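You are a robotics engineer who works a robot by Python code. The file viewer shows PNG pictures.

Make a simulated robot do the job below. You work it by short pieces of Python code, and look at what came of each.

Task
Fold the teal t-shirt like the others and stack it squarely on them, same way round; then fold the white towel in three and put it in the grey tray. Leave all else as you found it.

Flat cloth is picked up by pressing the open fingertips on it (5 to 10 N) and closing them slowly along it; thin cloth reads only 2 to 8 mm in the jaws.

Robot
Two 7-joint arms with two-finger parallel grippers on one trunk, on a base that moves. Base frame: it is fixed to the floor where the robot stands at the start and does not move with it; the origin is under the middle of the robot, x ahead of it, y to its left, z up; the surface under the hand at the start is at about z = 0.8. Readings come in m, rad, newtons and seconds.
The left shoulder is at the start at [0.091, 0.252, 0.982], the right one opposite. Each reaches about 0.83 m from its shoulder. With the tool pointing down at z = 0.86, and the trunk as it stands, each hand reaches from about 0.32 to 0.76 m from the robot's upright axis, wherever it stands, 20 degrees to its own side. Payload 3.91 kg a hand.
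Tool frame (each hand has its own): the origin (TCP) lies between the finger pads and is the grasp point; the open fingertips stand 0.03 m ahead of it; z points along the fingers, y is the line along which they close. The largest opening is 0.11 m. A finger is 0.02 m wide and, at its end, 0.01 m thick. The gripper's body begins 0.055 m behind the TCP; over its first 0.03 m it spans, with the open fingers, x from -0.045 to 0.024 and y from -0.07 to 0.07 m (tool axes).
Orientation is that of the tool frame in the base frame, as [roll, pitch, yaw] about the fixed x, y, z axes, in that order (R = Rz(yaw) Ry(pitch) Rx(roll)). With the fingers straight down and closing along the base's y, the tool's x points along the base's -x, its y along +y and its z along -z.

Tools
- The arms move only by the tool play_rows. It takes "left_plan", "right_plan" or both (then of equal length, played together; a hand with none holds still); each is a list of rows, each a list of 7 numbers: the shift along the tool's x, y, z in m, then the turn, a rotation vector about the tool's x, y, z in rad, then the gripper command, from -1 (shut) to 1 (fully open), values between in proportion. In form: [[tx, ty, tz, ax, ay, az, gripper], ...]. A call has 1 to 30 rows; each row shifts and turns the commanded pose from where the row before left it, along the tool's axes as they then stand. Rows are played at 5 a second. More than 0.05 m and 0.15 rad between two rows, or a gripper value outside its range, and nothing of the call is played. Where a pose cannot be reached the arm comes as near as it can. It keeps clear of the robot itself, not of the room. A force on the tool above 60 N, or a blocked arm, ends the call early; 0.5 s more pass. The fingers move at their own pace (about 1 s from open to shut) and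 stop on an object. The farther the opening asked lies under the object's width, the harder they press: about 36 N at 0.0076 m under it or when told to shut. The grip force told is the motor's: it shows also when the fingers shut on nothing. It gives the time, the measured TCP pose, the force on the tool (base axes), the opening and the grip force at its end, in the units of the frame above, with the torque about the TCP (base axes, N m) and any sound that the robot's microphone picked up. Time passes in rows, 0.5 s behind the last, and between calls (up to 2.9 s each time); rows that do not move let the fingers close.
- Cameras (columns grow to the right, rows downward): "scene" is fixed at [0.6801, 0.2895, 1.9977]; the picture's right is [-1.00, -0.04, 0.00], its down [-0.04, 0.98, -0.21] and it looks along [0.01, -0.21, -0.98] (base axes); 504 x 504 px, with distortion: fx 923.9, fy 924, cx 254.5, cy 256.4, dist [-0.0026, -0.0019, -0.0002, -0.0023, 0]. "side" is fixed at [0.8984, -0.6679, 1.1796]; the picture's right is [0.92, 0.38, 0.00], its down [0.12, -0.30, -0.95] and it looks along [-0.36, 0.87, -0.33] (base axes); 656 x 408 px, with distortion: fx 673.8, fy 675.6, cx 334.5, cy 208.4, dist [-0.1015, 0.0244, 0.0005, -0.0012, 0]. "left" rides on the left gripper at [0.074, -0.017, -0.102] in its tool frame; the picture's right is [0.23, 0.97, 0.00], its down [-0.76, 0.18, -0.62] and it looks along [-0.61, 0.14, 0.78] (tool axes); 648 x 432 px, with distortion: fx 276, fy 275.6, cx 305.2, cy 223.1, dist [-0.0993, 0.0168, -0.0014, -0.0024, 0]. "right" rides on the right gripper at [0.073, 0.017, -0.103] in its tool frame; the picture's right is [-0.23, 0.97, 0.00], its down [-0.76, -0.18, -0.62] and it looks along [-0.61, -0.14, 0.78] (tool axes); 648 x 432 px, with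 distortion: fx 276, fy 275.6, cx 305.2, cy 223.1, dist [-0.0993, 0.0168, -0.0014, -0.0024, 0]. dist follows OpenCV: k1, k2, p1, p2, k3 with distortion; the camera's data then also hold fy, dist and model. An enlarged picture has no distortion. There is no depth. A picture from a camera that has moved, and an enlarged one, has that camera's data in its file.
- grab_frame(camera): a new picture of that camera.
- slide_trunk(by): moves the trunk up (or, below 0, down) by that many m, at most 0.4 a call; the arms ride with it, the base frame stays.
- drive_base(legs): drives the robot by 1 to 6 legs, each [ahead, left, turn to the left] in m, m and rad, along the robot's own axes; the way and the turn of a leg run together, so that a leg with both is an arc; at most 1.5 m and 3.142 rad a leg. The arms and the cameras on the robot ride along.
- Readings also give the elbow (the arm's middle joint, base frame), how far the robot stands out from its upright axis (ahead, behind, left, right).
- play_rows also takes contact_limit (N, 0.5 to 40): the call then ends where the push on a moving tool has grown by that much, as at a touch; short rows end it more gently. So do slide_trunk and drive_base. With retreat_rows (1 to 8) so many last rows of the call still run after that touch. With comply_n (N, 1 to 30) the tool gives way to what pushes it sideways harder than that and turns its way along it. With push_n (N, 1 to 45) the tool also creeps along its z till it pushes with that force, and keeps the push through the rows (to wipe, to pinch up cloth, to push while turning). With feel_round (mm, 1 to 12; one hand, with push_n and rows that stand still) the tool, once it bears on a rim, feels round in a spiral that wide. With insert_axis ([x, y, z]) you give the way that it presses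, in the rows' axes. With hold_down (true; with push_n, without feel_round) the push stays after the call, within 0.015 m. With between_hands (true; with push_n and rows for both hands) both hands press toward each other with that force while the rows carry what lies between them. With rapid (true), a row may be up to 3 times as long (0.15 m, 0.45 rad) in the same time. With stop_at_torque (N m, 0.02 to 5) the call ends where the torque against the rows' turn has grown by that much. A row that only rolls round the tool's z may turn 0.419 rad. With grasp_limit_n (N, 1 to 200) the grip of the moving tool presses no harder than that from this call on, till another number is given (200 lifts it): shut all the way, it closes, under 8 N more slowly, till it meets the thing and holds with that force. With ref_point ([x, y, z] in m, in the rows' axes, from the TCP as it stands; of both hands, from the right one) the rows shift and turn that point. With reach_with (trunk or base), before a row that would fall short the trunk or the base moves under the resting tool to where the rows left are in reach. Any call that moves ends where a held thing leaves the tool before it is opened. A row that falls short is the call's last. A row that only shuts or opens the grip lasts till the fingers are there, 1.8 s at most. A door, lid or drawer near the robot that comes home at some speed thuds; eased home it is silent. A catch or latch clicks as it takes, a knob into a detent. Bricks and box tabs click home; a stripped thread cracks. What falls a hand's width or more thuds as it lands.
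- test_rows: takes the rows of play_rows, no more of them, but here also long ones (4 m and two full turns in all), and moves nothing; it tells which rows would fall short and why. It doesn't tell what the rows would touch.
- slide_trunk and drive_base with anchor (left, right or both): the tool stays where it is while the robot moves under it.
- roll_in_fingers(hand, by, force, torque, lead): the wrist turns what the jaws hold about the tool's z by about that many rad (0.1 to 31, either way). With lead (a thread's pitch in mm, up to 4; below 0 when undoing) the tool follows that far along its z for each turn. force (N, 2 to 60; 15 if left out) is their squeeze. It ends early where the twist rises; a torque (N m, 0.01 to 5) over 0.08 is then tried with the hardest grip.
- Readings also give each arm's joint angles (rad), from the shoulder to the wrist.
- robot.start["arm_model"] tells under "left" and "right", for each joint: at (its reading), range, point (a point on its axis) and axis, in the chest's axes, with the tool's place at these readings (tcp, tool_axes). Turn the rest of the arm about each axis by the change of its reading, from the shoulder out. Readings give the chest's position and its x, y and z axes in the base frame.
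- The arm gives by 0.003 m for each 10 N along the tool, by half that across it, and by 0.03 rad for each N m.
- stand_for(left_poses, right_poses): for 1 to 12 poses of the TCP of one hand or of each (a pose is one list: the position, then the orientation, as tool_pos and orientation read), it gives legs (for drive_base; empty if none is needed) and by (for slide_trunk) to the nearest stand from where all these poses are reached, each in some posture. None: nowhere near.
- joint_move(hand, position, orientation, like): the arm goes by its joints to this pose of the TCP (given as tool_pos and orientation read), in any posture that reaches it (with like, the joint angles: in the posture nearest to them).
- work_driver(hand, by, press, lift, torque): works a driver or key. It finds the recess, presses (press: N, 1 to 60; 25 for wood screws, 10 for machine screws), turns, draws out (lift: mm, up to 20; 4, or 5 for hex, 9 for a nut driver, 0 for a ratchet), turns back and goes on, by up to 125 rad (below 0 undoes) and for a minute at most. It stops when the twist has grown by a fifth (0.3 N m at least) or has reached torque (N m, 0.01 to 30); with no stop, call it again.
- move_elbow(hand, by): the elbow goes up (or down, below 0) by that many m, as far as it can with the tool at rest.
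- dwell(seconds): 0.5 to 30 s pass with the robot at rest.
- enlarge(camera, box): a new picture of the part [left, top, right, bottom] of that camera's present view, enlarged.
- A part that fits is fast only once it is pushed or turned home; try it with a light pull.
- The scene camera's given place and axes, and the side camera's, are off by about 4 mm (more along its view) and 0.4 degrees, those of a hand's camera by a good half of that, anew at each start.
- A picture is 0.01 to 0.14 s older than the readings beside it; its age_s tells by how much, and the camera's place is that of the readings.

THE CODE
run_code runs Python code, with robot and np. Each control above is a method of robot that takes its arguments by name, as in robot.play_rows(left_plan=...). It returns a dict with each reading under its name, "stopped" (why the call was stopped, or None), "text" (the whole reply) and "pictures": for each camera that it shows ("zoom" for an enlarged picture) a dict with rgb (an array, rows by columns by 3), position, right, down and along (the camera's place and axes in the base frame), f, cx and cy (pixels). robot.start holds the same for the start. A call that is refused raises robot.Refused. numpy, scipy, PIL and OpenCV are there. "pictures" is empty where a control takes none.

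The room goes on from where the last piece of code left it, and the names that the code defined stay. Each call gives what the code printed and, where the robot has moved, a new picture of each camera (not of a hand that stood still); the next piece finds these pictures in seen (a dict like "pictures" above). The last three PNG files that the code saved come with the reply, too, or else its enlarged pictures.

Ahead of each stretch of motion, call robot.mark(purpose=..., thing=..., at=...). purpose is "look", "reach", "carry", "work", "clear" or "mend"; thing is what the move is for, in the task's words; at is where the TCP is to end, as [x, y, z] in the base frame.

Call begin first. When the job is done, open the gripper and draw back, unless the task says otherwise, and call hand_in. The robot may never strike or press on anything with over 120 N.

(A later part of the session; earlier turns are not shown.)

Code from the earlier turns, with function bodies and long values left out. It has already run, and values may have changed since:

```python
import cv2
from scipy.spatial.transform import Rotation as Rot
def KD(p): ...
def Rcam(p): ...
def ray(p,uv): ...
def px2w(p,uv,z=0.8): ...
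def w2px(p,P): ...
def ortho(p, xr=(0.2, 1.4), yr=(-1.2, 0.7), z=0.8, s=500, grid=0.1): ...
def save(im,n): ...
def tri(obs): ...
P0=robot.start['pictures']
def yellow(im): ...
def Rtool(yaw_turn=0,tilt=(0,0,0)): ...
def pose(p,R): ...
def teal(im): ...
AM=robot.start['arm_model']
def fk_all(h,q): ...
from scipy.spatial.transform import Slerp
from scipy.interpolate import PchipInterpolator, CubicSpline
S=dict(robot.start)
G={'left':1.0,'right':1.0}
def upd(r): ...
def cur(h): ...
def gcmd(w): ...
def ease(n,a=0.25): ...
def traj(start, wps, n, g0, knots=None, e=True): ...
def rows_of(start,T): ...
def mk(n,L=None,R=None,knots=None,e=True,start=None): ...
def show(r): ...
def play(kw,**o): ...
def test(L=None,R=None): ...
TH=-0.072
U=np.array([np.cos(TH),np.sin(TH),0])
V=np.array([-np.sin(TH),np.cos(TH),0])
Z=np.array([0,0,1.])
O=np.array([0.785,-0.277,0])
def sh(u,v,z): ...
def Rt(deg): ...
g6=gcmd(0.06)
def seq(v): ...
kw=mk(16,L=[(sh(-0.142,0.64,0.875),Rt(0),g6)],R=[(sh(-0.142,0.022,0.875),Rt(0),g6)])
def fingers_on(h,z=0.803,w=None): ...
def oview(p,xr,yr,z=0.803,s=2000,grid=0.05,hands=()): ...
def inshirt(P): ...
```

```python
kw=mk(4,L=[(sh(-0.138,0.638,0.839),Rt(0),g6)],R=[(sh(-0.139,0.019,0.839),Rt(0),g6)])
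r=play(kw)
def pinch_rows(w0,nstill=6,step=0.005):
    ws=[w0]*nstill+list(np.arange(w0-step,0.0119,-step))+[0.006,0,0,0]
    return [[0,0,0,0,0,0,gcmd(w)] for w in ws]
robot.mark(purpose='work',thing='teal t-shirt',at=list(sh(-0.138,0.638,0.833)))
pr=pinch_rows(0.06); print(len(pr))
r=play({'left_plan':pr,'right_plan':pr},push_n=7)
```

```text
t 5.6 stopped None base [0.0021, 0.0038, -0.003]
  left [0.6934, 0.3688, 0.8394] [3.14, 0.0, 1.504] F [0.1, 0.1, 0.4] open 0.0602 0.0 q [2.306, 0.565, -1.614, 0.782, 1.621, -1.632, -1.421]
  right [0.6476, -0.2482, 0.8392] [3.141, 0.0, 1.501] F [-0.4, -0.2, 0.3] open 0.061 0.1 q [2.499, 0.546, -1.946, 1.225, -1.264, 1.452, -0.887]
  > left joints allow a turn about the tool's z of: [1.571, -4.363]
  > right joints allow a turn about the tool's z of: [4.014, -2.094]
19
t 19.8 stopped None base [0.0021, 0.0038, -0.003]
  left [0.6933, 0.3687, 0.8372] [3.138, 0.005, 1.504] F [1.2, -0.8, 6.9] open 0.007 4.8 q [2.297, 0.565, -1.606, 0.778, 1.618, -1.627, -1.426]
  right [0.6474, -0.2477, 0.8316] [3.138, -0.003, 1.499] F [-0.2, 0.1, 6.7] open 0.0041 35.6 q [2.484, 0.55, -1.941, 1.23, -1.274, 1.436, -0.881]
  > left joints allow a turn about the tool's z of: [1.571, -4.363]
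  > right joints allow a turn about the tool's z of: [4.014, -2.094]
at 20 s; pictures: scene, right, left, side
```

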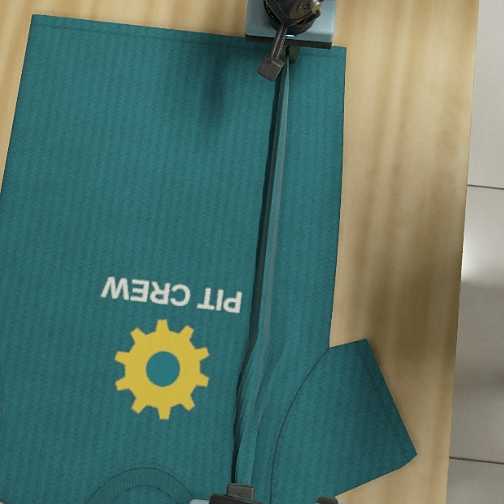

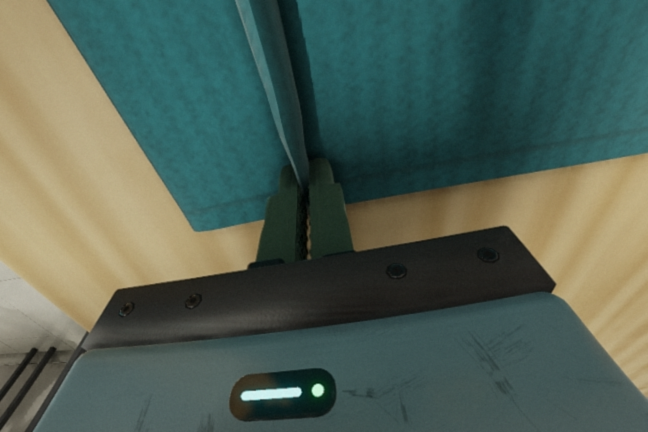

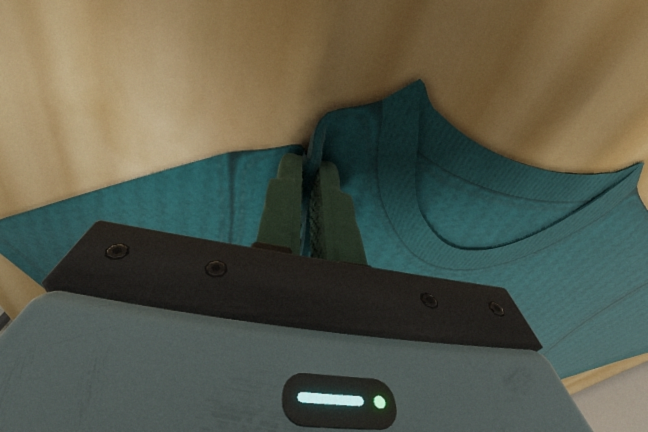

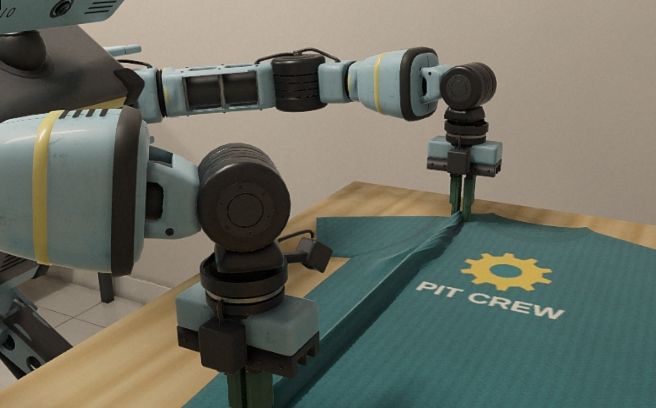

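```python
robot.mark(purpose='work',thing='teal t-shirt',at=list(sh(-0.12,0.638,1.05)))
uL,uR=-0.138,-0.139; vL,vR=0.639,0.018
def both(n,wp,knots=None,e=True,g=-1):
    # wp: (du, dz-abs for left, tilt)
    L=[(sh(uL+w[0],vL,w[1]+0.004),Rt(w[2]),w[3] if len(w)>3 else g) for w in wp]
    R=[(sh(uR+w[0],vR,w[1]),Rt(w[2]),w[3] if len(w)>3 else g) for w in wp]
    return mk(n,L,R,knots,e)
r=play(both(7,[(0.005,0.91,4)]))
```

```text
t 21.6 stopped None base [0.0022, 0.0038, -0.003]
  left [0.699, 0.3692, 0.9093] [3.081, -0.004, 1.497] F [-0.2, -0.7, -0.4] open 0.0043 36.0 q [2.4, 0.546, -1.557, 0.74, 1.587, -1.705, -1.449]
  right [0.6534, -0.2496, 0.9055] [3.075, 0.002, 1.502] F [-0.1, 0.8, -0.5] open 0.0041 36.0 q [2.587, 0.548, -1.892, 1.208, -1.276, 1.527, -0.892]
  > left joints allow a turn about the tool's z of: [1.571, -4.363]
  > right joints allow a turn about the tool's z of: [4.014, -2.094]
at 22 s; pictures: scene, right, left, side
```

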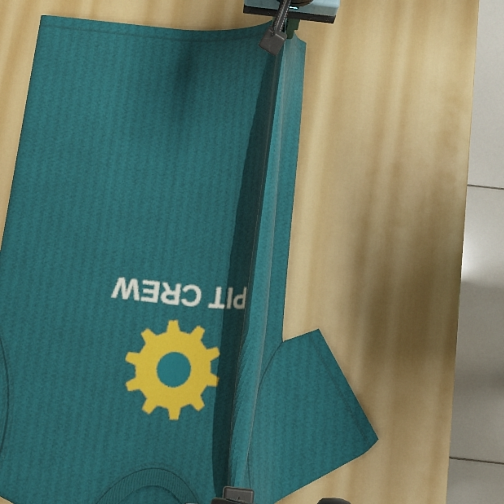

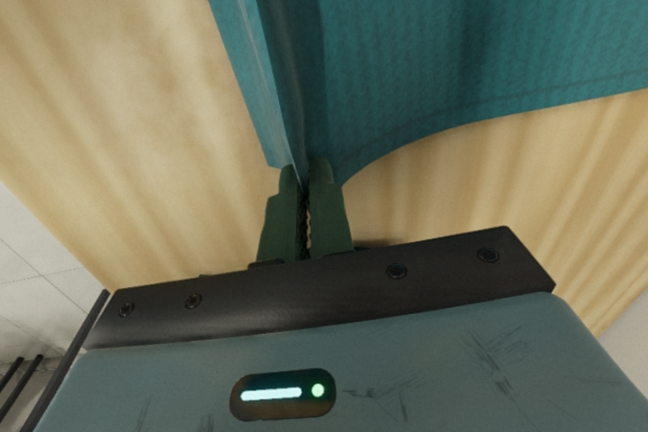

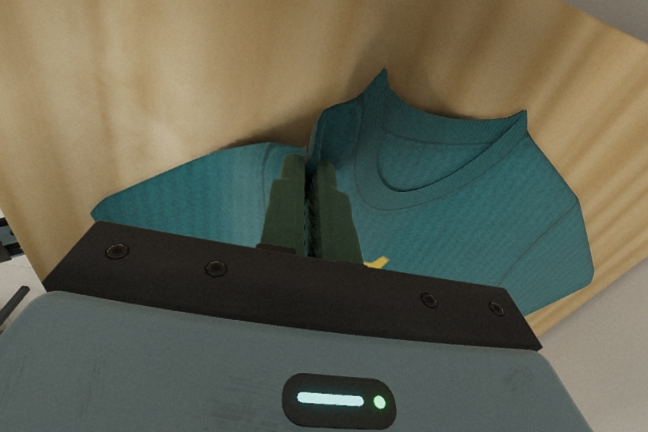

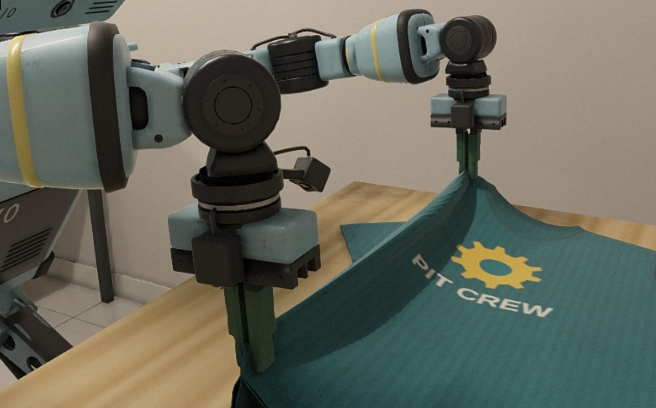

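```python
vL,vR=0.642,0.014
r=play(both(10,[(0.02,1.065,20)]))
```

```text
t 24.5 stopped None base [0.0021, 0.0038, -0.003]
  left [0.7125, 0.3724, 1.0688] [2.791, -0.002, 1.496] F [-0.4, -0.9, -0.5] open 0.0043 36.3 q [2.637, 0.494, -1.511, 0.613, 1.555, -1.677, -1.52]
  right [0.6668, -0.2543, 1.0647] [2.789, 0.0, 1.496] F [-0.2, 2.1, -0.1] open 0.0038 36.5 q [2.754, 0.534, -1.709, 1.133, -1.428, 1.62, -0.909]
  > left joints allow a turn about the tool's z of: [1.396, -4.538]
  > right joints allow a turn about the tool's z of: [3.84, -2.094]
at 25 s; pictures: scene, right, left, side
```

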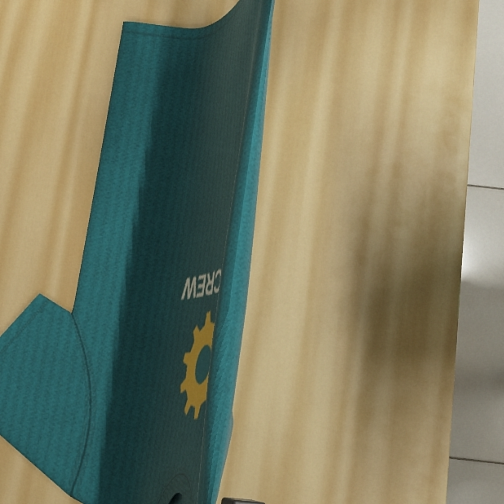

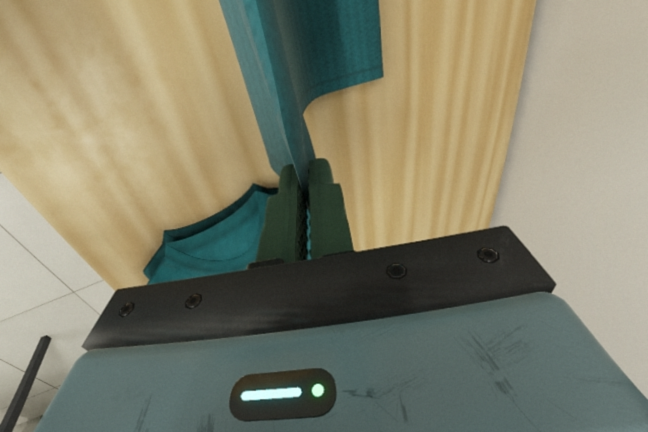

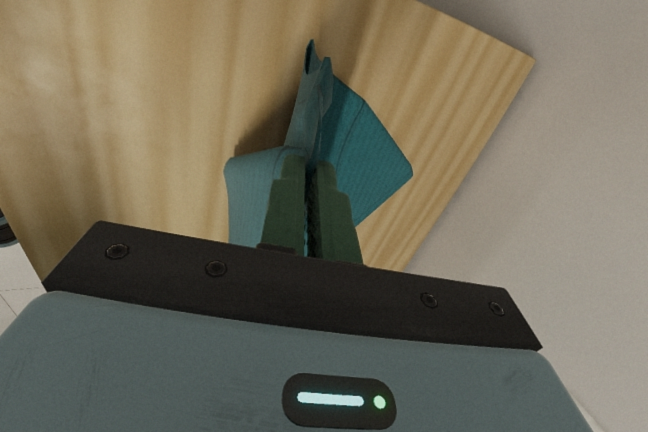

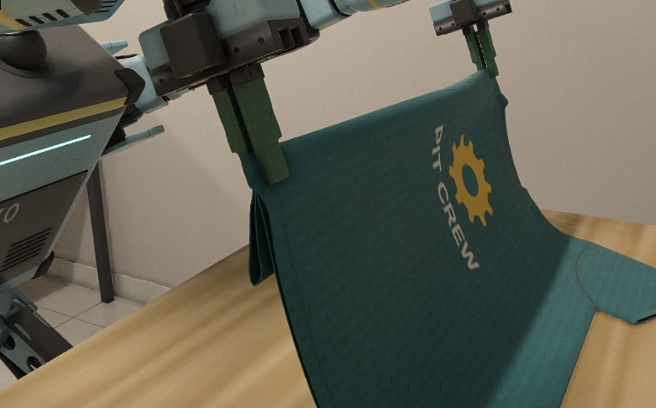

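```python
r=robot.enlarge(camera='left',box=[170,20,450,260]); zl=r['pictures']['zoom']; save(zl['rgb'],'zl')
r=robot.enlarge(camera='side',box=[180,140,420,400]); zs=r['pictures']['zoom']; save(zs['rgb'],'zs')
r=robot.enlarge(camera='scene',box=[150,330,324,504]); save(r['pictures']['zoom']['rgb'],'zc')
for z in (0.803,0.83,0.86,0.9): print(z,inshirt(px2w(seen['left'],[(226,163),(284,147),(230,243)],z)).tolist())
print(inshirt(px2w(seen['scene'],[(233,420)],0.81)))
```

```text
0.803 [[-0.115, 0.5217], [-0.0341, 0.5507], [-0.1006, 0.3632]]
0.83 [[-0.1192, 0.5364], [-0.0444, 0.5632], [-0.1059, 0.39]]
0.86 [[-0.1239, 0.5527], [-0.0559, 0.5771], [-0.1118, 0.4197]]
0.9 [[-0.1301, 0.5745], [-0.0713, 0.5956], [-0.1196, 0.4593]]
[[-0.1138  0.5191]]
at 25 s; pictures: zl.png, zs.png, zc.png
```

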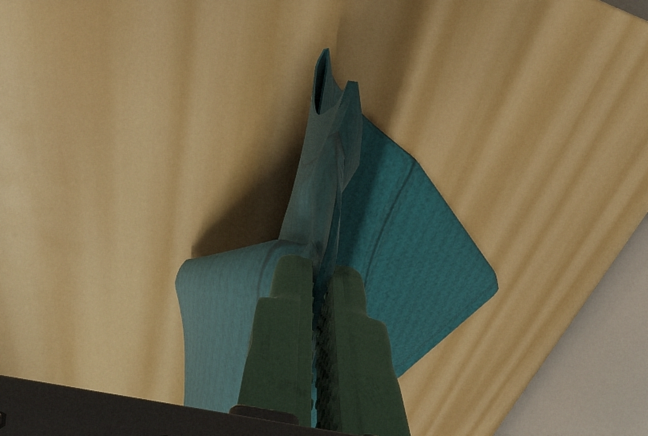

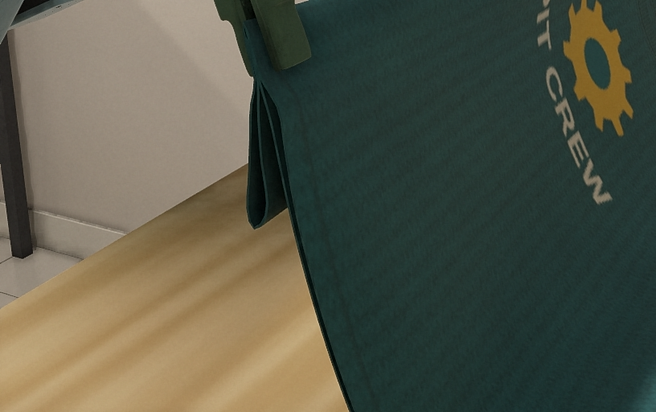

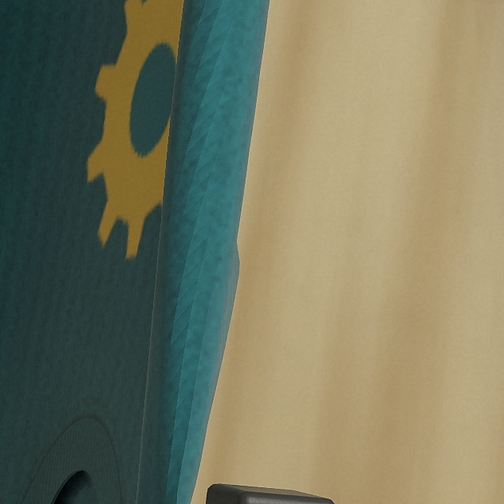

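```python
robot.mark(purpose='work',thing='teal t-shirt',at=list(sh(-0.358,0.642,0.842)))
r=play(both(10,[(-0.02,1.04,22),(-0.07,1.0,24),(-0.125,0.95,25)]))
```

```text
t 27.8 stopped None base [0.0021, 0.0038, -0.003]
  left [0.5693, 0.381, 0.9539] [2.704, 0.005, 1.506] F [-0.8, 0.0, 0.0] open 0.0043 36.2 q [2.513, 1.168, -1.511, 1.806, 1.529, -1.501, -0.99]
  right [0.5225, -0.2441, 0.95] [2.705, -0.003, 1.497] F [-0.2, 1.5, 0.0] open 0.0038 35.8 q [2.611, 0.942, -1.592, 2.073, -1.627, 1.562, -0.372]
  > left joints allow a turn about the tool's z of: [1.92, -4.014]
  > right joints allow a turn about the tool's z of: [3.316, -2.618]
at 28 s; pictures: scene, right, left, side
```

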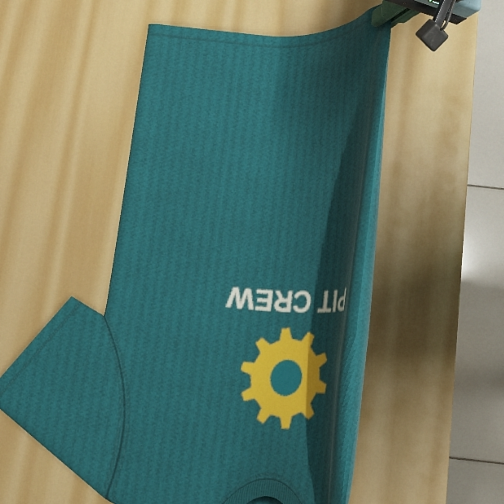

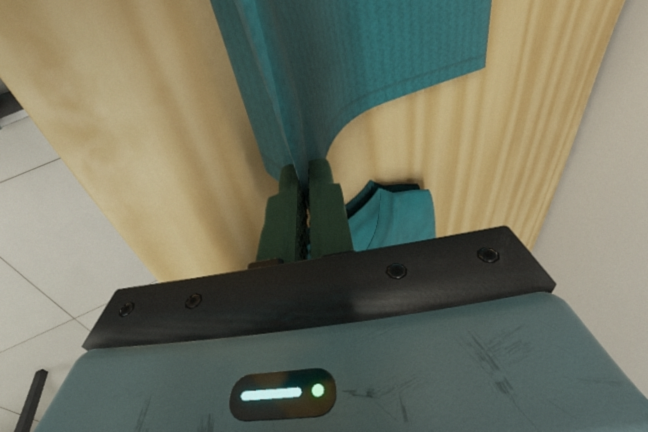

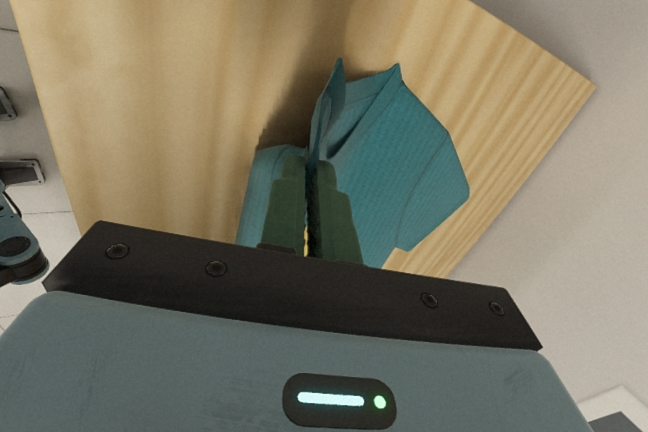

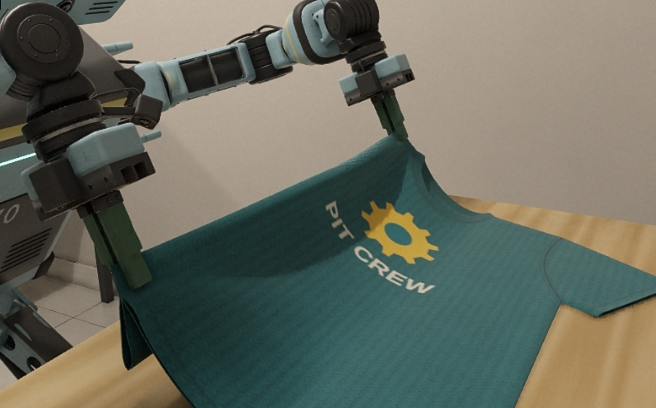

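```python
kw=both(10,[(-0.17,0.90,25),(-0.20,0.862,25),(-0.215,0.843,25)])
t=robot.test_rows(**kw)['text']; print(t)
if 'every row' in t: r=play(kw)
```

```text
every row is in reach
t 30.3 stopped None base [0.0022, 0.0038, -0.003]
  left [0.479, 0.389, 0.8467] [2.705, -0.003, 1.497] F [-0.5, -0.3, 0.7] open 0.0043 36.0 q [2.328, 1.471, -1.566, 2.215, 1.374, -1.321, -0.876]
  right [0.4321, -0.2384, 0.8435] [2.705, 0.005, 1.499] F [0.0, 1.5, 0.3] open 0.0038 35.6 q [2.457, 1.07, -1.698, 2.487, -1.864, 1.503, -0.07]
  > left joints allow a turn about the tool's z of: [2.094, -3.84]
  > right joints allow a turn about the tool's z of: [3.142, -2.967]
at 30 s; pictures: scene, right, left, side
```

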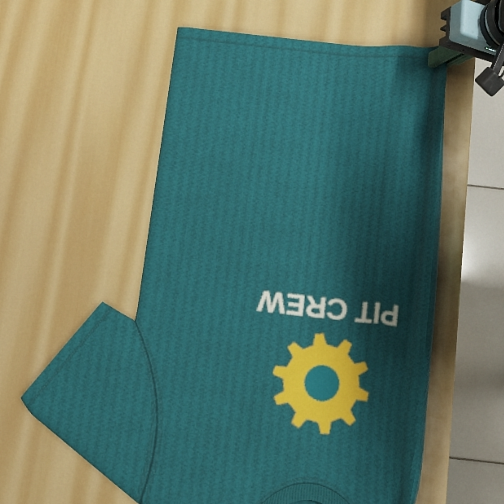

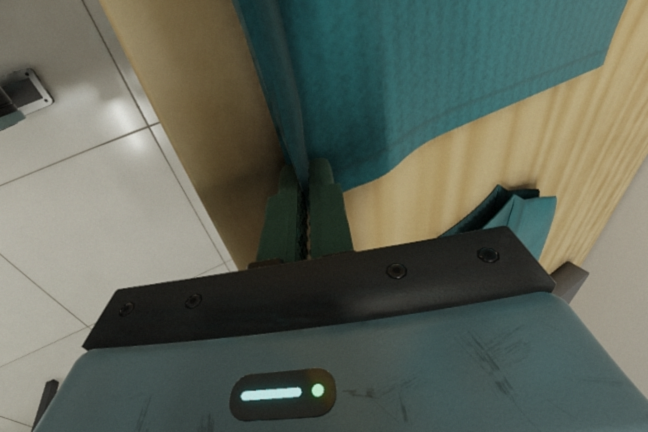

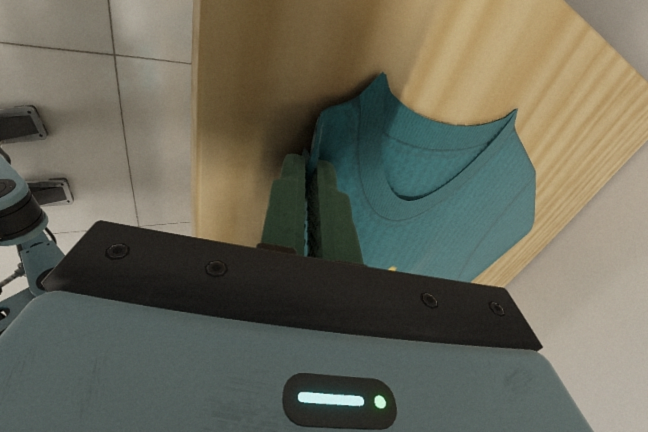

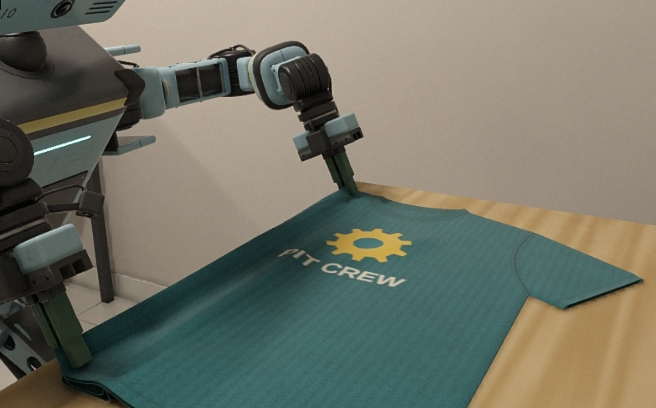

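```python
robot.mark(purpose='clear',thing='teal t-shirt',at=list(sh(-0.33,0.67,0.91)))
g4=gcmd(0.036)
L=[(sh(uL-0.215,vL,0.847),Rt(25),g4),(sh(uL-0.215,vL,0.847),Rt(25),g4),(sh(uL-0.215,vL+0.03,0.865),Rt(22),g4),(sh(uL-0.19,vL+0.03,0.92),Rt(8),g6)]
R=[(sh(uR-0.215,vR,0.843),Rt(25),g4),(sh(uR-0.215,vR,0.843),Rt(25),g4),(sh(uR-0.215,vR-0.03,0.861),Rt(22),g4),(sh(uR-0.19,vR-0.03,0.916),Rt(8),g6)]
kw=mk(12,L,R,knots=np.array([0,2,4,8,12])/12,e=False)
r=play(kw)
```

```text
t 33.3 stopped None base [0.0021, 0.0038, -0.003]
  left [0.506, 0.4171, 0.9208] [3.002, 0.0, 1.492] F [-0.1, 0.1, 0.3] open 0.0602 0.1 q [2.548, 1.25, -1.595, 1.815, 1.681, -1.707, -1.075]
  right [0.4554, -0.2696, 0.9161] [3.004, -0.003, 1.501] F [-0.4, -0.2, 0.6] open 0.0594 0.0 q [2.604, 1.054, -1.623, 2.143, -1.377, 1.649, -0.41]
  > left joints allow a turn about the tool's z of: [1.92, -4.014]
  > right joints allow a turn about the tool's z of: [3.316, -2.618]
at 33 s; pictures: scene, right, left, side
```

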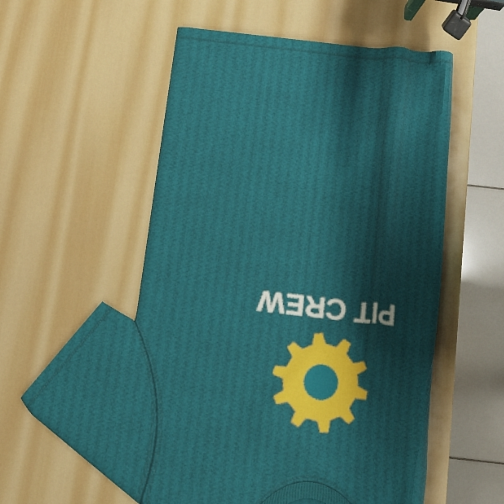

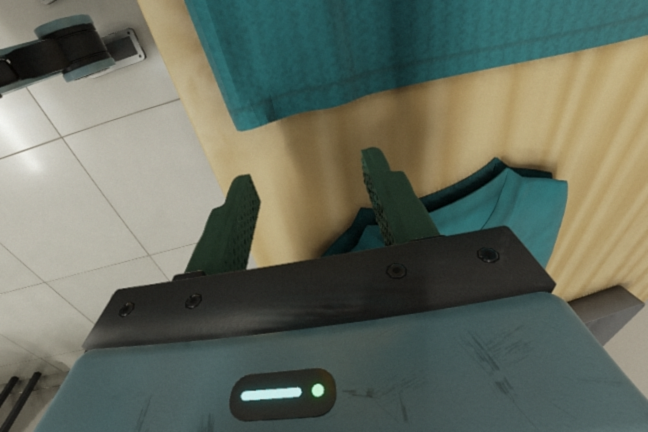

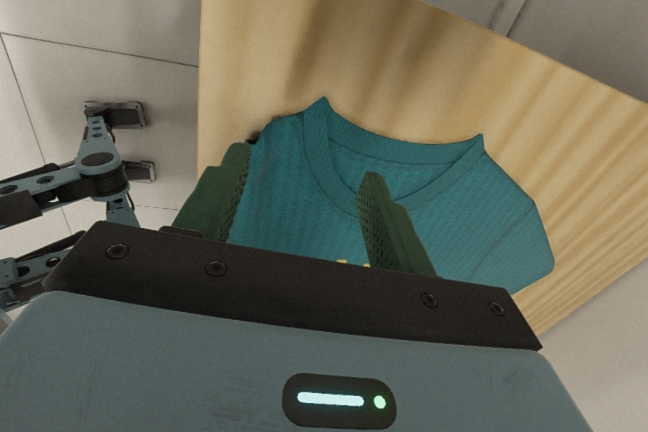

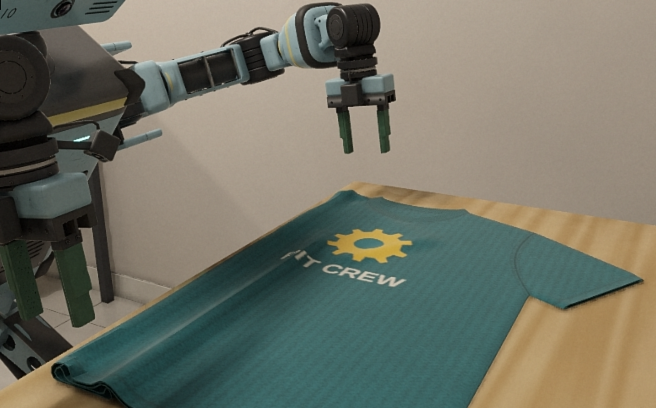

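```python
r=robot.enlarge(camera='side',box=[30,310,186,408]); save(r['pictures']['zoom']['rgb'],'zs')
sc=seen['scene']
save(oview(sc,(0.36,1.06),(-0.34,0.40),z=0.805,s=1200),'a')
save(oview(seen['left'],(0.40,0.9),(0.2,0.5),z=0.81,s=1600),'b')
SC=np.array([-0.008,0.003,0])
def scw(uv,z=0.805): return px2w(sc,uv,z)+SC
print('hem far, hem fold, armpit, sleeve low, tip, gear',inshirt(scw([(177.5,27.5),(453,52),(136,321),(103,302),(21,398),(320.5,383)])).tolist())
m=teal(sc['rgb'])
print('fold edge',inshirt(scw([(np.where(m[r,:470])[0].max()+.5,r) for r in range(60,504,55)],0.812)).tolist())
print('far edge',inshirt(scw([(np.where(m[r,:470])[0].min()-.5,r) for r in range(40,300,50)])).tolist())
print('left cam HPS, shoulder',inshirt(px2w(seen['left'],[(324,96),(482,134),(535,203),(554,272)],0.807)).tolist())
print('side cam HPS..',inshirt(px2w(seen['side'],[(382,196),(465,210),(532,232),(643,281),(566,309),(528,295)],0.803)).tolist())
```

```text
hem far, hem fold, armpit, sleeve low, tip, gear [[0.0173, -0.0052], [-0.367, -0.0118], [0.0182, 0.4093], [0.0644, 0.3893], [0.1503, 0.5238], [-0.228, 0.4625]]
fold edge [[-0.3658, 0.0035], [-0.3684, 0.0837], [-0.3682, 0.1621], [-0.3694, 0.2384], [-0.3706, 0.3127], [-0.3692, 0.3855], [-0.3666, 0.4566], [-0.3678, 0.5255], [-0.3678, 0.593]]
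far edge [[0.0177, 0.0137], [0.0178, 0.088], [0.0179, 0.1605], [0.0179, 0.2314], [0.018, 0.3006], [0.018, 0.3682]]
left cam HPS, shoulder [[-0.3045, 0.6982], [-0.1501, 0.6977], [-0.0152, 0.6365], [0.1633, 0.514]]
side cam HPS.. [[-0.3033, 0.6968], [-0.1459, 0.6893], [-0.0207, 0.6342], [0.1511, 0.5161], [0.0688, 0.3885], [0.0188, 0.4068]]
at 33 s; pictures: zs.png, a.png, b.png
```

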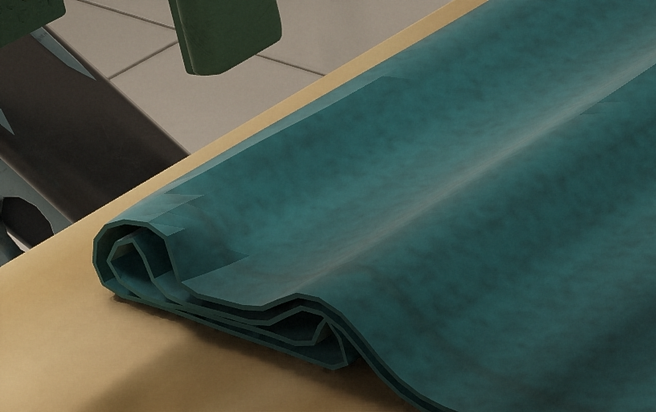

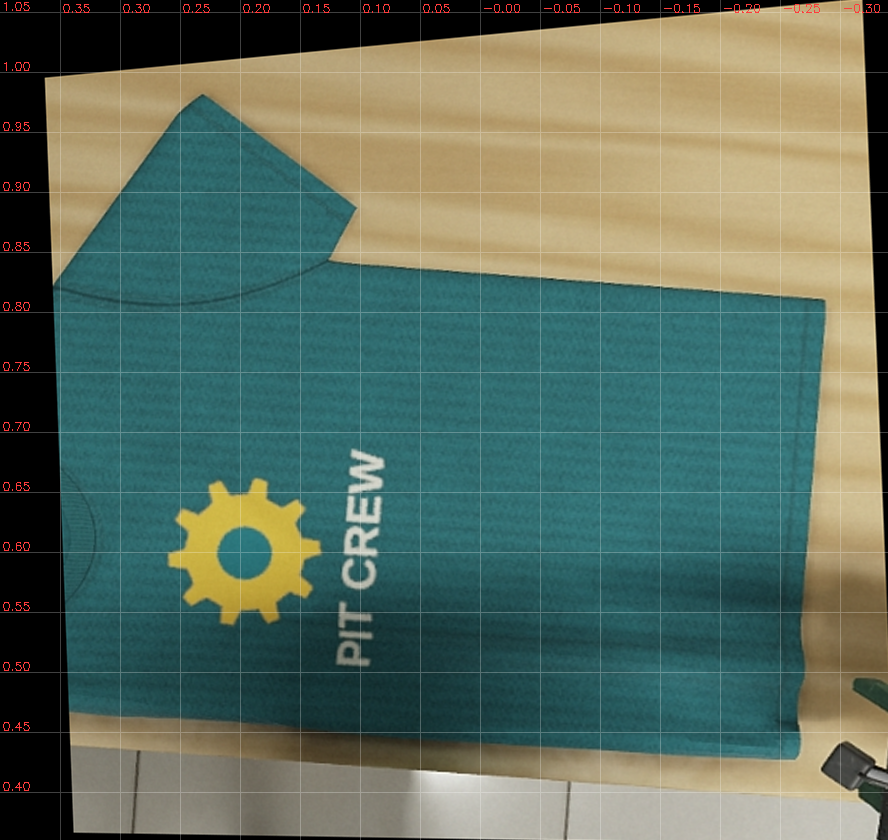

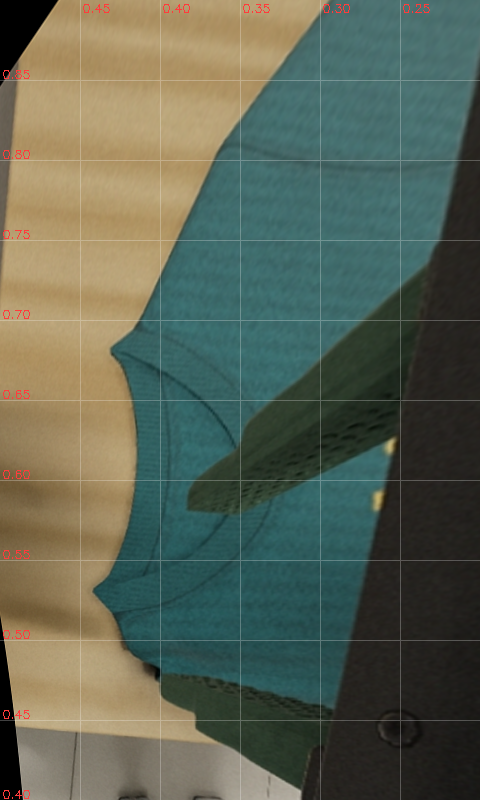

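```python
uL,uR=-0.083,-0.085; vL,vR=0.634,0.014
robot.mark(purpose='reach',thing='teal t-shirt',at=list(sh(uL,vL,0.837)))
r=upd(robot.drive_base(legs=[[0.13,0.035,-0.069]])); show(r)
def seq2(u,v): return [(sh(u,v,0.865),Rt(0),g6),(sh(u,v,0.833),Rt(0),g6),(sh(u-0.13,v,0.96),Rt(-10),g6),(sh(u-0.235,v,1.065),Rt(-20),g6),(sh(u-0.12,v,0.95),Rt(-25),g6),(sh(u-0.012,v,0.843),Rt(-25),g6)]
test(seq2(uL,vL),seq2(uR,vR))
if not r['stopped']:
    r=play(mk(7,L=[(sh(uL,vL,0.865),Rt(0),g6)],R=[(sh(uR,vR,0.865),Rt(0),g6)]))
```

```text
t 34.9 stopped None base [0.1347, 0.0297, -0.068]
  left [0.6653, 0.4121, 0.9204] [3.0, 0.0, 1.425] F [-0.2, 0.3, 0.5] open 0.0602 0.1 q [2.546, 1.251, -1.593, 1.815, 1.679, -1.705, -1.075]
  right [0.5674, -0.2695, 0.9155] [3.002, -0.004, 1.431] F [-0.2, -0.1, 0.0] open 0.0594 0.1 q [2.602, 1.054, -1.623, 2.145, -1.379, 1.648, -0.407]
left hand would fall short: row 4, 5 (row 4: joint 1, 6 at its end (1 is at the shoulder); short by 0.095 m and 0.105 rad; another posture of the arm reaches the last pose; with reach_with the robot looks for a place from which the rows are in reach)
t 36.7 stopped None base [0.1311, 0.0287, -0.068]
  left [0.7478, 0.3607, 0.8649] [3.142, -0.002, 1.498] F [-0.1, 0.0, 0.0] open 0.0602 0.1 q [2.403, 0.92, -1.646, 1.445, 1.674, -1.663, -1.049]
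  right [0.7015, -0.257, 0.8652] [3.141, -0.003, 1.499] F [-0.5, 0.3, -0.1] open 0.0594 0.1 q [2.436, 0.721, -1.689, 1.534, -1.401, 1.606, -0.761]
  > left joints allow a turn about the tool's z of: [1.92, -4.014]
  > right joints allow a turn about the tool's z of: [3.84, -2.269]
at 37 s; pictures: scene, right, left, side
```

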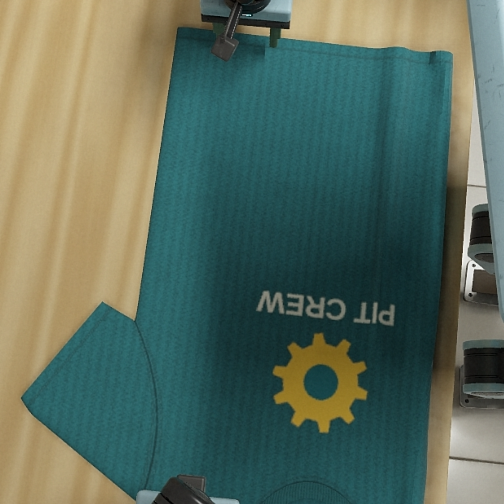

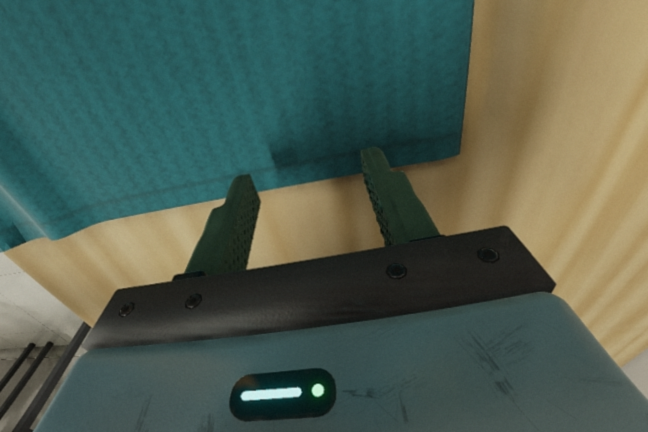

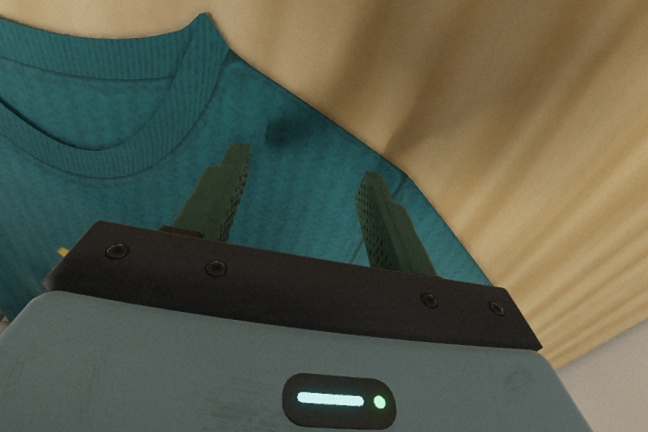

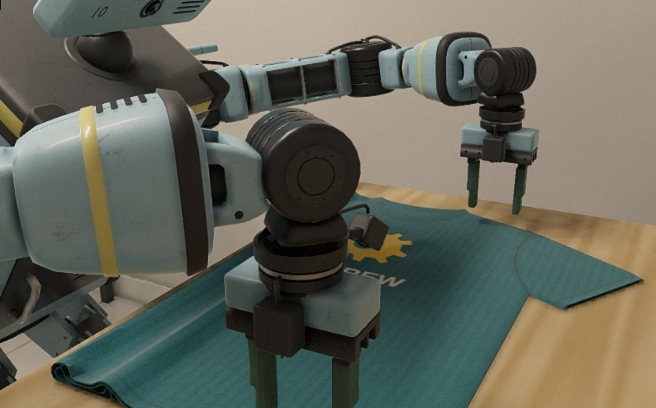

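```python
def seq2(u,v,t1,t2,t3,t4): return [(sh(u,v,0.833),Rt(0),g6),(sh(u-0.028,v,0.833),Rt(0),g6),(sh(u-0.13,v,0.96),Rt(t1),g6),(sh(u-0.24,v,1.068),Rt(t2),g6),(sh(u-0.18,v,1.02),Rt(t3),g6),(sh(u-0.11,v,0.95),Rt(t4),g6),(sh(u-0.05,v,0.89),Rt(-20),g6),(sh(u-0.012,v,0.843),Rt(-25),g6)]
for ts in [(0,0,-5,-12),(0,8,0,-10),(5,15,5,-8)]:
    print(ts); test(seq2(uL,vL,*ts),seq2(uR,vR,*ts))
print(inshirt(px2w(seen['left'],[(207,12),(231,50),(408,175)],0.807)).tolist())
print(inshirt(px2w(seen['right'],[(461,154),(473,0),(150,212)],0.802)).tolist())
save(oview(seen['left'],(0.6,0.9),(0.25,0.46),z=0.807,s=2000,hands=['left']),'a')
save(oview(seen['right'],(0.55,0.85),(-0.35,-0.15),z=0.802,s=2000,hands=['right']),'b')
print(S['chest position'],S['trunk travel left (down, up)'])
```

```text
(0, 0, -5, -12)
left hand would fall short: row 4, 5 (row 4: joint 1, 6 at its end (1 is at the shoulder); short by 0.059 m and 0.0 rad; another posture of the arm reaches the last pose; with reach_with the robot looks for a place from which the rows are in reach)
(0, 8, 0, -10)
left hand would fall short: row 4, 5 (row 4: joint 1, 6 at its end (1 is at the shoulder); short by 0.04 m and 0.035 rad; another posture of the arm reaches the last pose; with reach_with the robot looks for a place from which the rows are in reach)
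(5, 15, 5, -8)
left hand would fall short: row 4 (row 4: joint 1, 6 at its end (1 is at the shoulder); short by 0.015 m and 0.017 rad; another posture of the arm reaches the last pose; with reach_with the robot looks for a place from which the rows are in reach)
[[-0.1468, 0.6985], [-0.1339, 0.6841], [-0.0151, 0.6378]]
[[0.016, -0.0087], [0.016, 0.077], [-0.2115, -0.0046]]
[0.2066, 0.0253, 0.9945] [-0.24, 0.274]
at 37 s; pictures: scene, side, a.png, b.png
```

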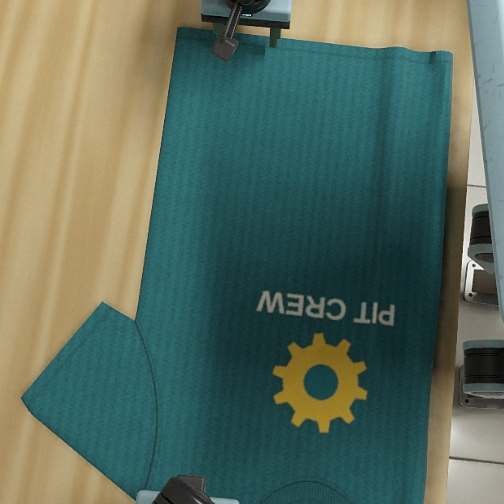

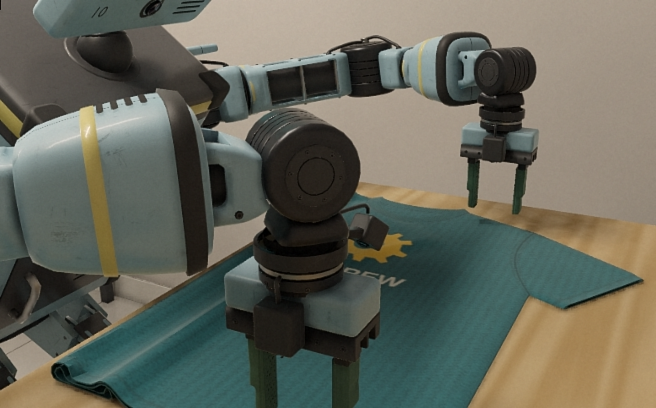

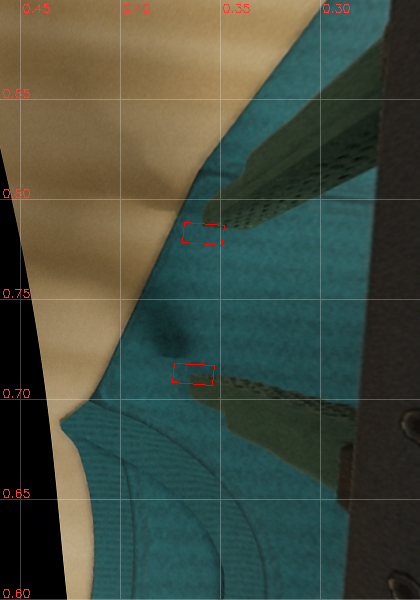

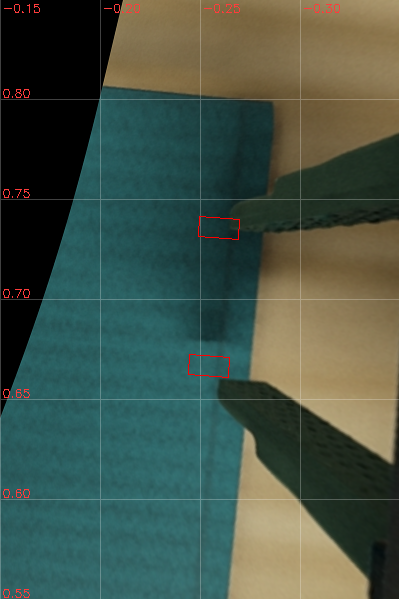

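```python
from scipy.optimize import least_squares
def ik(h,p,R,q0,cp,cA):
    # cA rows = chest axes in base frame
    pc=cA@(p-cp); Rc=cA@R.as_matrix(); rg=np.array(AM[h]['range'])
    def f(q):
        t,M,_=fk_all(h,q)
        return np.r_[(t-pc)*10,Rot.from_matrix(M.T@Rc).as_rotvec()*2,0.02*(q-q0)]
    q0=np.clip(q0,rg[:,0]+0.031,rg[:,1]-0.031)
    s=least_squares(f,q0,bounds=(rg[:,0]+0.03,rg[:,1]-0.03),max_nfev=60)
    return s.x,np.linalg.norm(s.fun[:3])/10,np.linalg.norm(s.fun[3:6])/2
def chain(h,seq,cp,cA,q=None,verbose=False):
    q=np.array(S[h+'_joint angles']) if q is None else q; out=[]
    for w in seq:
        q,e,a=ik(h,w[0],w[1],q,cp,cA); out.append((round(e*1000),round(a,2)))
        if verbose: print(q.round(2))
    return out
cp=np.array(S['chest position']); cA=np.array(S['chest axes'])
for dz in (0,0.08,0.14):
  for ts in [(0,0,-5,-12),(-5,-10,-12,-15)]:
    print(dz,ts,chain('left',seq2(uL,vL,*ts),cp+[0,0,dz],cA),chain('right',seq2(uR,vR,*ts),cp+[0,0,dz],cA))
ts=(0,0,-5,-12)
print(robot.stand_for(left_poses=[pose(w[0],w[1]) for w in seq2(uL,vL,*ts)],right_poses=[pose(w[0],w[1]) for w in seq2(uR,vR,*ts)])['text'])
```

```text
0 (0, 0, -5, -12) [(0, np.float64(0.0)), (0, np.float64(0.0)), (0, np.float64(0.0)), (27, np.float64(0.16)), (7, np.float64(0.04)), (0, np.float64(0.0)), (0, np.float64(0.0)), (0, np.float64(0.0))] [(0, np.float64(0.0)), (0, np.float64(0.0)), (0, np.float64(0.0)), (0, np.float64(0.0)), (0, np.float64(0.0)), (0, np.float64(0.0)), (0, np.float64(0.0)), (0, np.float64(0.0))]
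0 (-5, -10, -12, -15) [(0, np.float64(0.0)), (0, np.float64(0.0)), (0, np.float64(0.0)), (39, np.float64(0.21)), (16, np.float64(0.08)), (0, np.float64(0.0)), (0, np.float64(0.0)), (0, np.float64(0.0))] [(0, np.float64(0.0)), (0, np.float64(0.0)), (0, np.float64(0.0)), (1, np.float64(0.0)), (0, np.float64(0.0)), (0, np.float64(0.0)), (0, np.float64(0.0)), (0, np.float64(0.0))]
0.08 (0, 0, -5, -12) [(0, np.float64(0.0)), (0, np.float64(0.0)), (0, np.float64(0.0)), (1, np.float64(0.01)), (0, np.float64(0.0)), (0, np.float64(0.0)), (0, np.float64(0.0)), (0, np.float64(0.0))] [(0, np.float64(0.0)), (0, np.float64(0.0)), (0, np.float64(0.0)), (0, np.float64(0.0)), (0, np.float64(0.0)), (0, np.float64(0.0)), (0, np.float64(0.0)), (0, np.float64(0.0))]
0.08 (-5, -10, -12, -15) [(0, np.float64(0.0)), (0, np.float64(0.0)), (0, np.float64(0.0)), (13, np.float64(0.06)), (0, np.float64(0.0)), (0, np.float64(0.0)), (0, np.float64(0.0)), (0, np.float64(0.0))] [(0, np.float64(0.0)), (0, np.float64(0.0)), (0, np.float64(0.0)), (0, np.float64(0.0)), (0, np.float64(0.0)), (0, np.float64(0.0)), (0, np.float64(0.0)), (0, np.float64(0.0))]
0.14 (0, 0, -5, -12) [(0, np.float64(0.0)), (0, np.float64(0.0)), (0, np.float64(0.0)), (0, np.float64(0.0)), (0, np.float64(0.0)), (0, np.float64(0.0)), (0, np.float64(0.0)), (0, np.float64(0.0))] [(0, np.float64(0.0)), (0, np.float64(0.0)), (0, np.float64(0.0)), (0, np.float64(0.0)), (0, np.float64(0.0)), (0, np.float64(0.0)), (0, np.float64(0.0)), (0, np.float64(0.0))]
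0.14 (-5, -10, -12, -15) [(0, np.float64(0.0)), (0, np.float64(0.0)), (0, np.float64(0.0)), (0, np.float64(0.0)), (0, np.float64(0.0)), (0, np.float64(0.0)), (0, np.float64(0.0)), (0, np.float64(0.0))] [(0, np.float64(0.0)), (0, np.float64(0.0)), (0, np.float64(0.0)), (0, np.float64(0.0)), (0, np.float64(0.0)), (0, np.float64(0.0)), (0, np.float64(0.0)), (0, np.float64(0.0))]
legs: [[0.075, 0.0, 0.0]]
by: 0.0
at 37 s; pictures: scene, side
```

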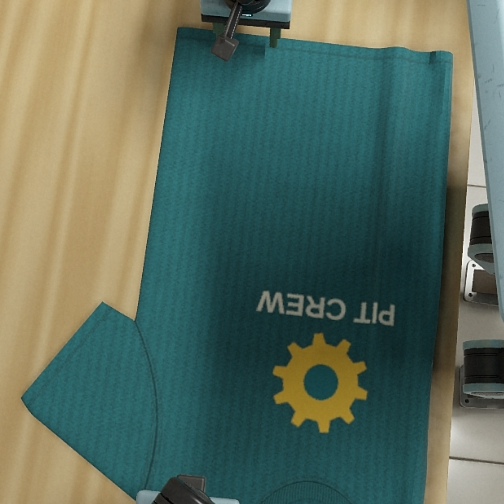

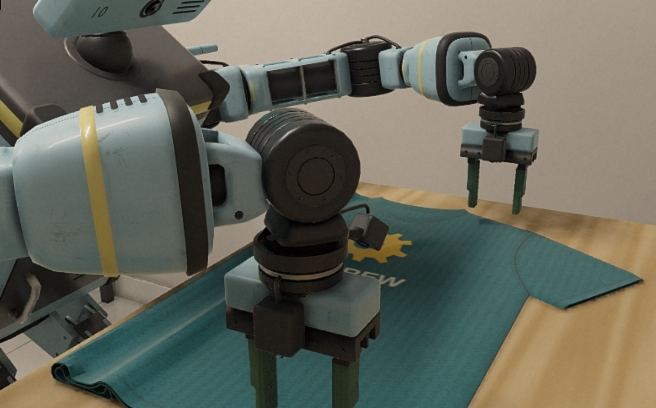

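```python
r=upd(robot.slide_trunk(by=0.10,anchor='both')); show(r); print(S['chest position'],S['chest axes'],S['trunk travel left (down, up)'])
for ts in [(-5,-10,-12,-15),(0,0,-5,-12)]:
    print(ts); test(seq2(uL,vL,*ts),seq2(uR,vR,*ts))
```

```text
t 38.8 stopped None base [0.1311, 0.0288, -0.068]
  left [0.7482, 0.3611, 0.8648] [3.142, -0.002, 1.498] F [0.3, 0.3, 0.2] open 0.0602 0.2 q [2.183, 0.881, -1.74, 1.382, 1.632, -1.461, -1.082]
  right [0.7013, -0.2571, 0.864] [3.141, 0.0, 1.499] F [-0.5, 0.2, -0.2] open 0.0594 0.1 q [2.21, 0.686, -1.78, 1.477, -1.485, 1.428, -0.791]
[0.1892, 0.0266, 1.0867] [[0.8517, -0.0585, -0.5207], [0.0685, 0.9977, 0.0], [0.5195, -0.0357, 0.8537]] [-0.34, 0.174]
(-5, -10, -12, -15)
every row is in reach
(0, 0, -5, -12)
every row is in reach
at 39 s; pictures: scene, side
```

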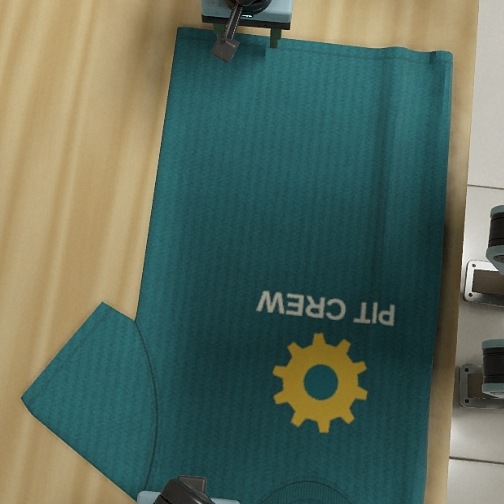

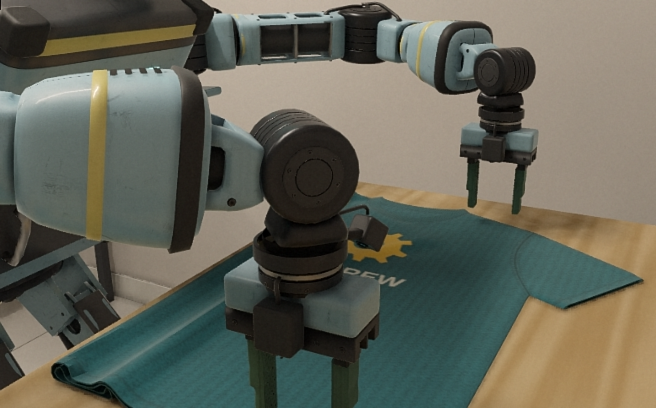

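```python
uL,uR=-0.082,-0.086; vL,vR=0.635,0.011
r=play(mk(3,L=[(sh(uL,vL,0.842),Rt(0),g6)],R=[(sh(uR,vR,0.837),Rt(0),g6)]))
def pinch_rows2(w0,side,nstill=6,step=0.004):
    ws=list(np.arange(w0-step,0.0119,-step))+[0.006]
    rows=[[0,0,0,0,0,0,gcmd(w0)] for i in range(nstill)]; wp=w0
    for w in ws:
        rows.append([0,side*(wp-w)/2,0,0,0,0,gcmd(w)]); wp=w
    return rows+[[0,0,0,0,0,0,-1.0] for i in range(4)]
robot.mark(purpose='work',thing='teal t-shirt',at=list(sh(uL-0.027,vL,0.836)))
pr=pinch_rows2(0.06,-1); print(len(pr))
r=play({'left_plan':pr,'right_plan':pr},push_n=7)
```

```text
t 39.7 stopped None base [0.1311, 0.0288, -0.068]
  left [0.749, 0.3625, 0.8425] [3.142, -0.002, 1.498] F [-0.2, 0.1, 0.4] open 0.0602 0.1 q [2.14, 0.878, -1.742, 1.368, 1.614, -1.422, -1.089]
  right [0.6999, -0.2599, 0.838] [3.141, 0.0, 1.499] F [0.0, -0.2, 0.6] open 0.0594 0.1 q [2.166, 0.689, -1.791, 1.475, -1.515, 1.386, -0.792]
  > left joints allow a turn about the tool's z of: [1.92, -4.014]
  > right joints allow a turn about the tool's z of: [3.84, -2.094]
23
t 49.4 stopped None base [0.1311, 0.0288, -0.068]
  left [0.7228, 0.3631, 0.8369] [3.131, 0.002, 1.495] F [1.5, -0.4, 6.0] open 0.0059 4.4 q [2.124, 0.953, -1.728, 1.506, 1.58, -1.408, -1.026]
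  right [0.6736, -0.2573, 0.8313] [3.138, -0.002, 1.496] F [-0.6, 1.4, 8.2] open 0.0035 36.2 q [2.157, 0.747, -1.791, 1.6, -1.548, 1.372, -0.716]
  > left joints allow a turn about the tool's z of: [1.92, -4.014]
  > right joints allow a turn about the tool's z of: [3.665, -2.269]
at 49 s; pictures: scene, right, left, side
```

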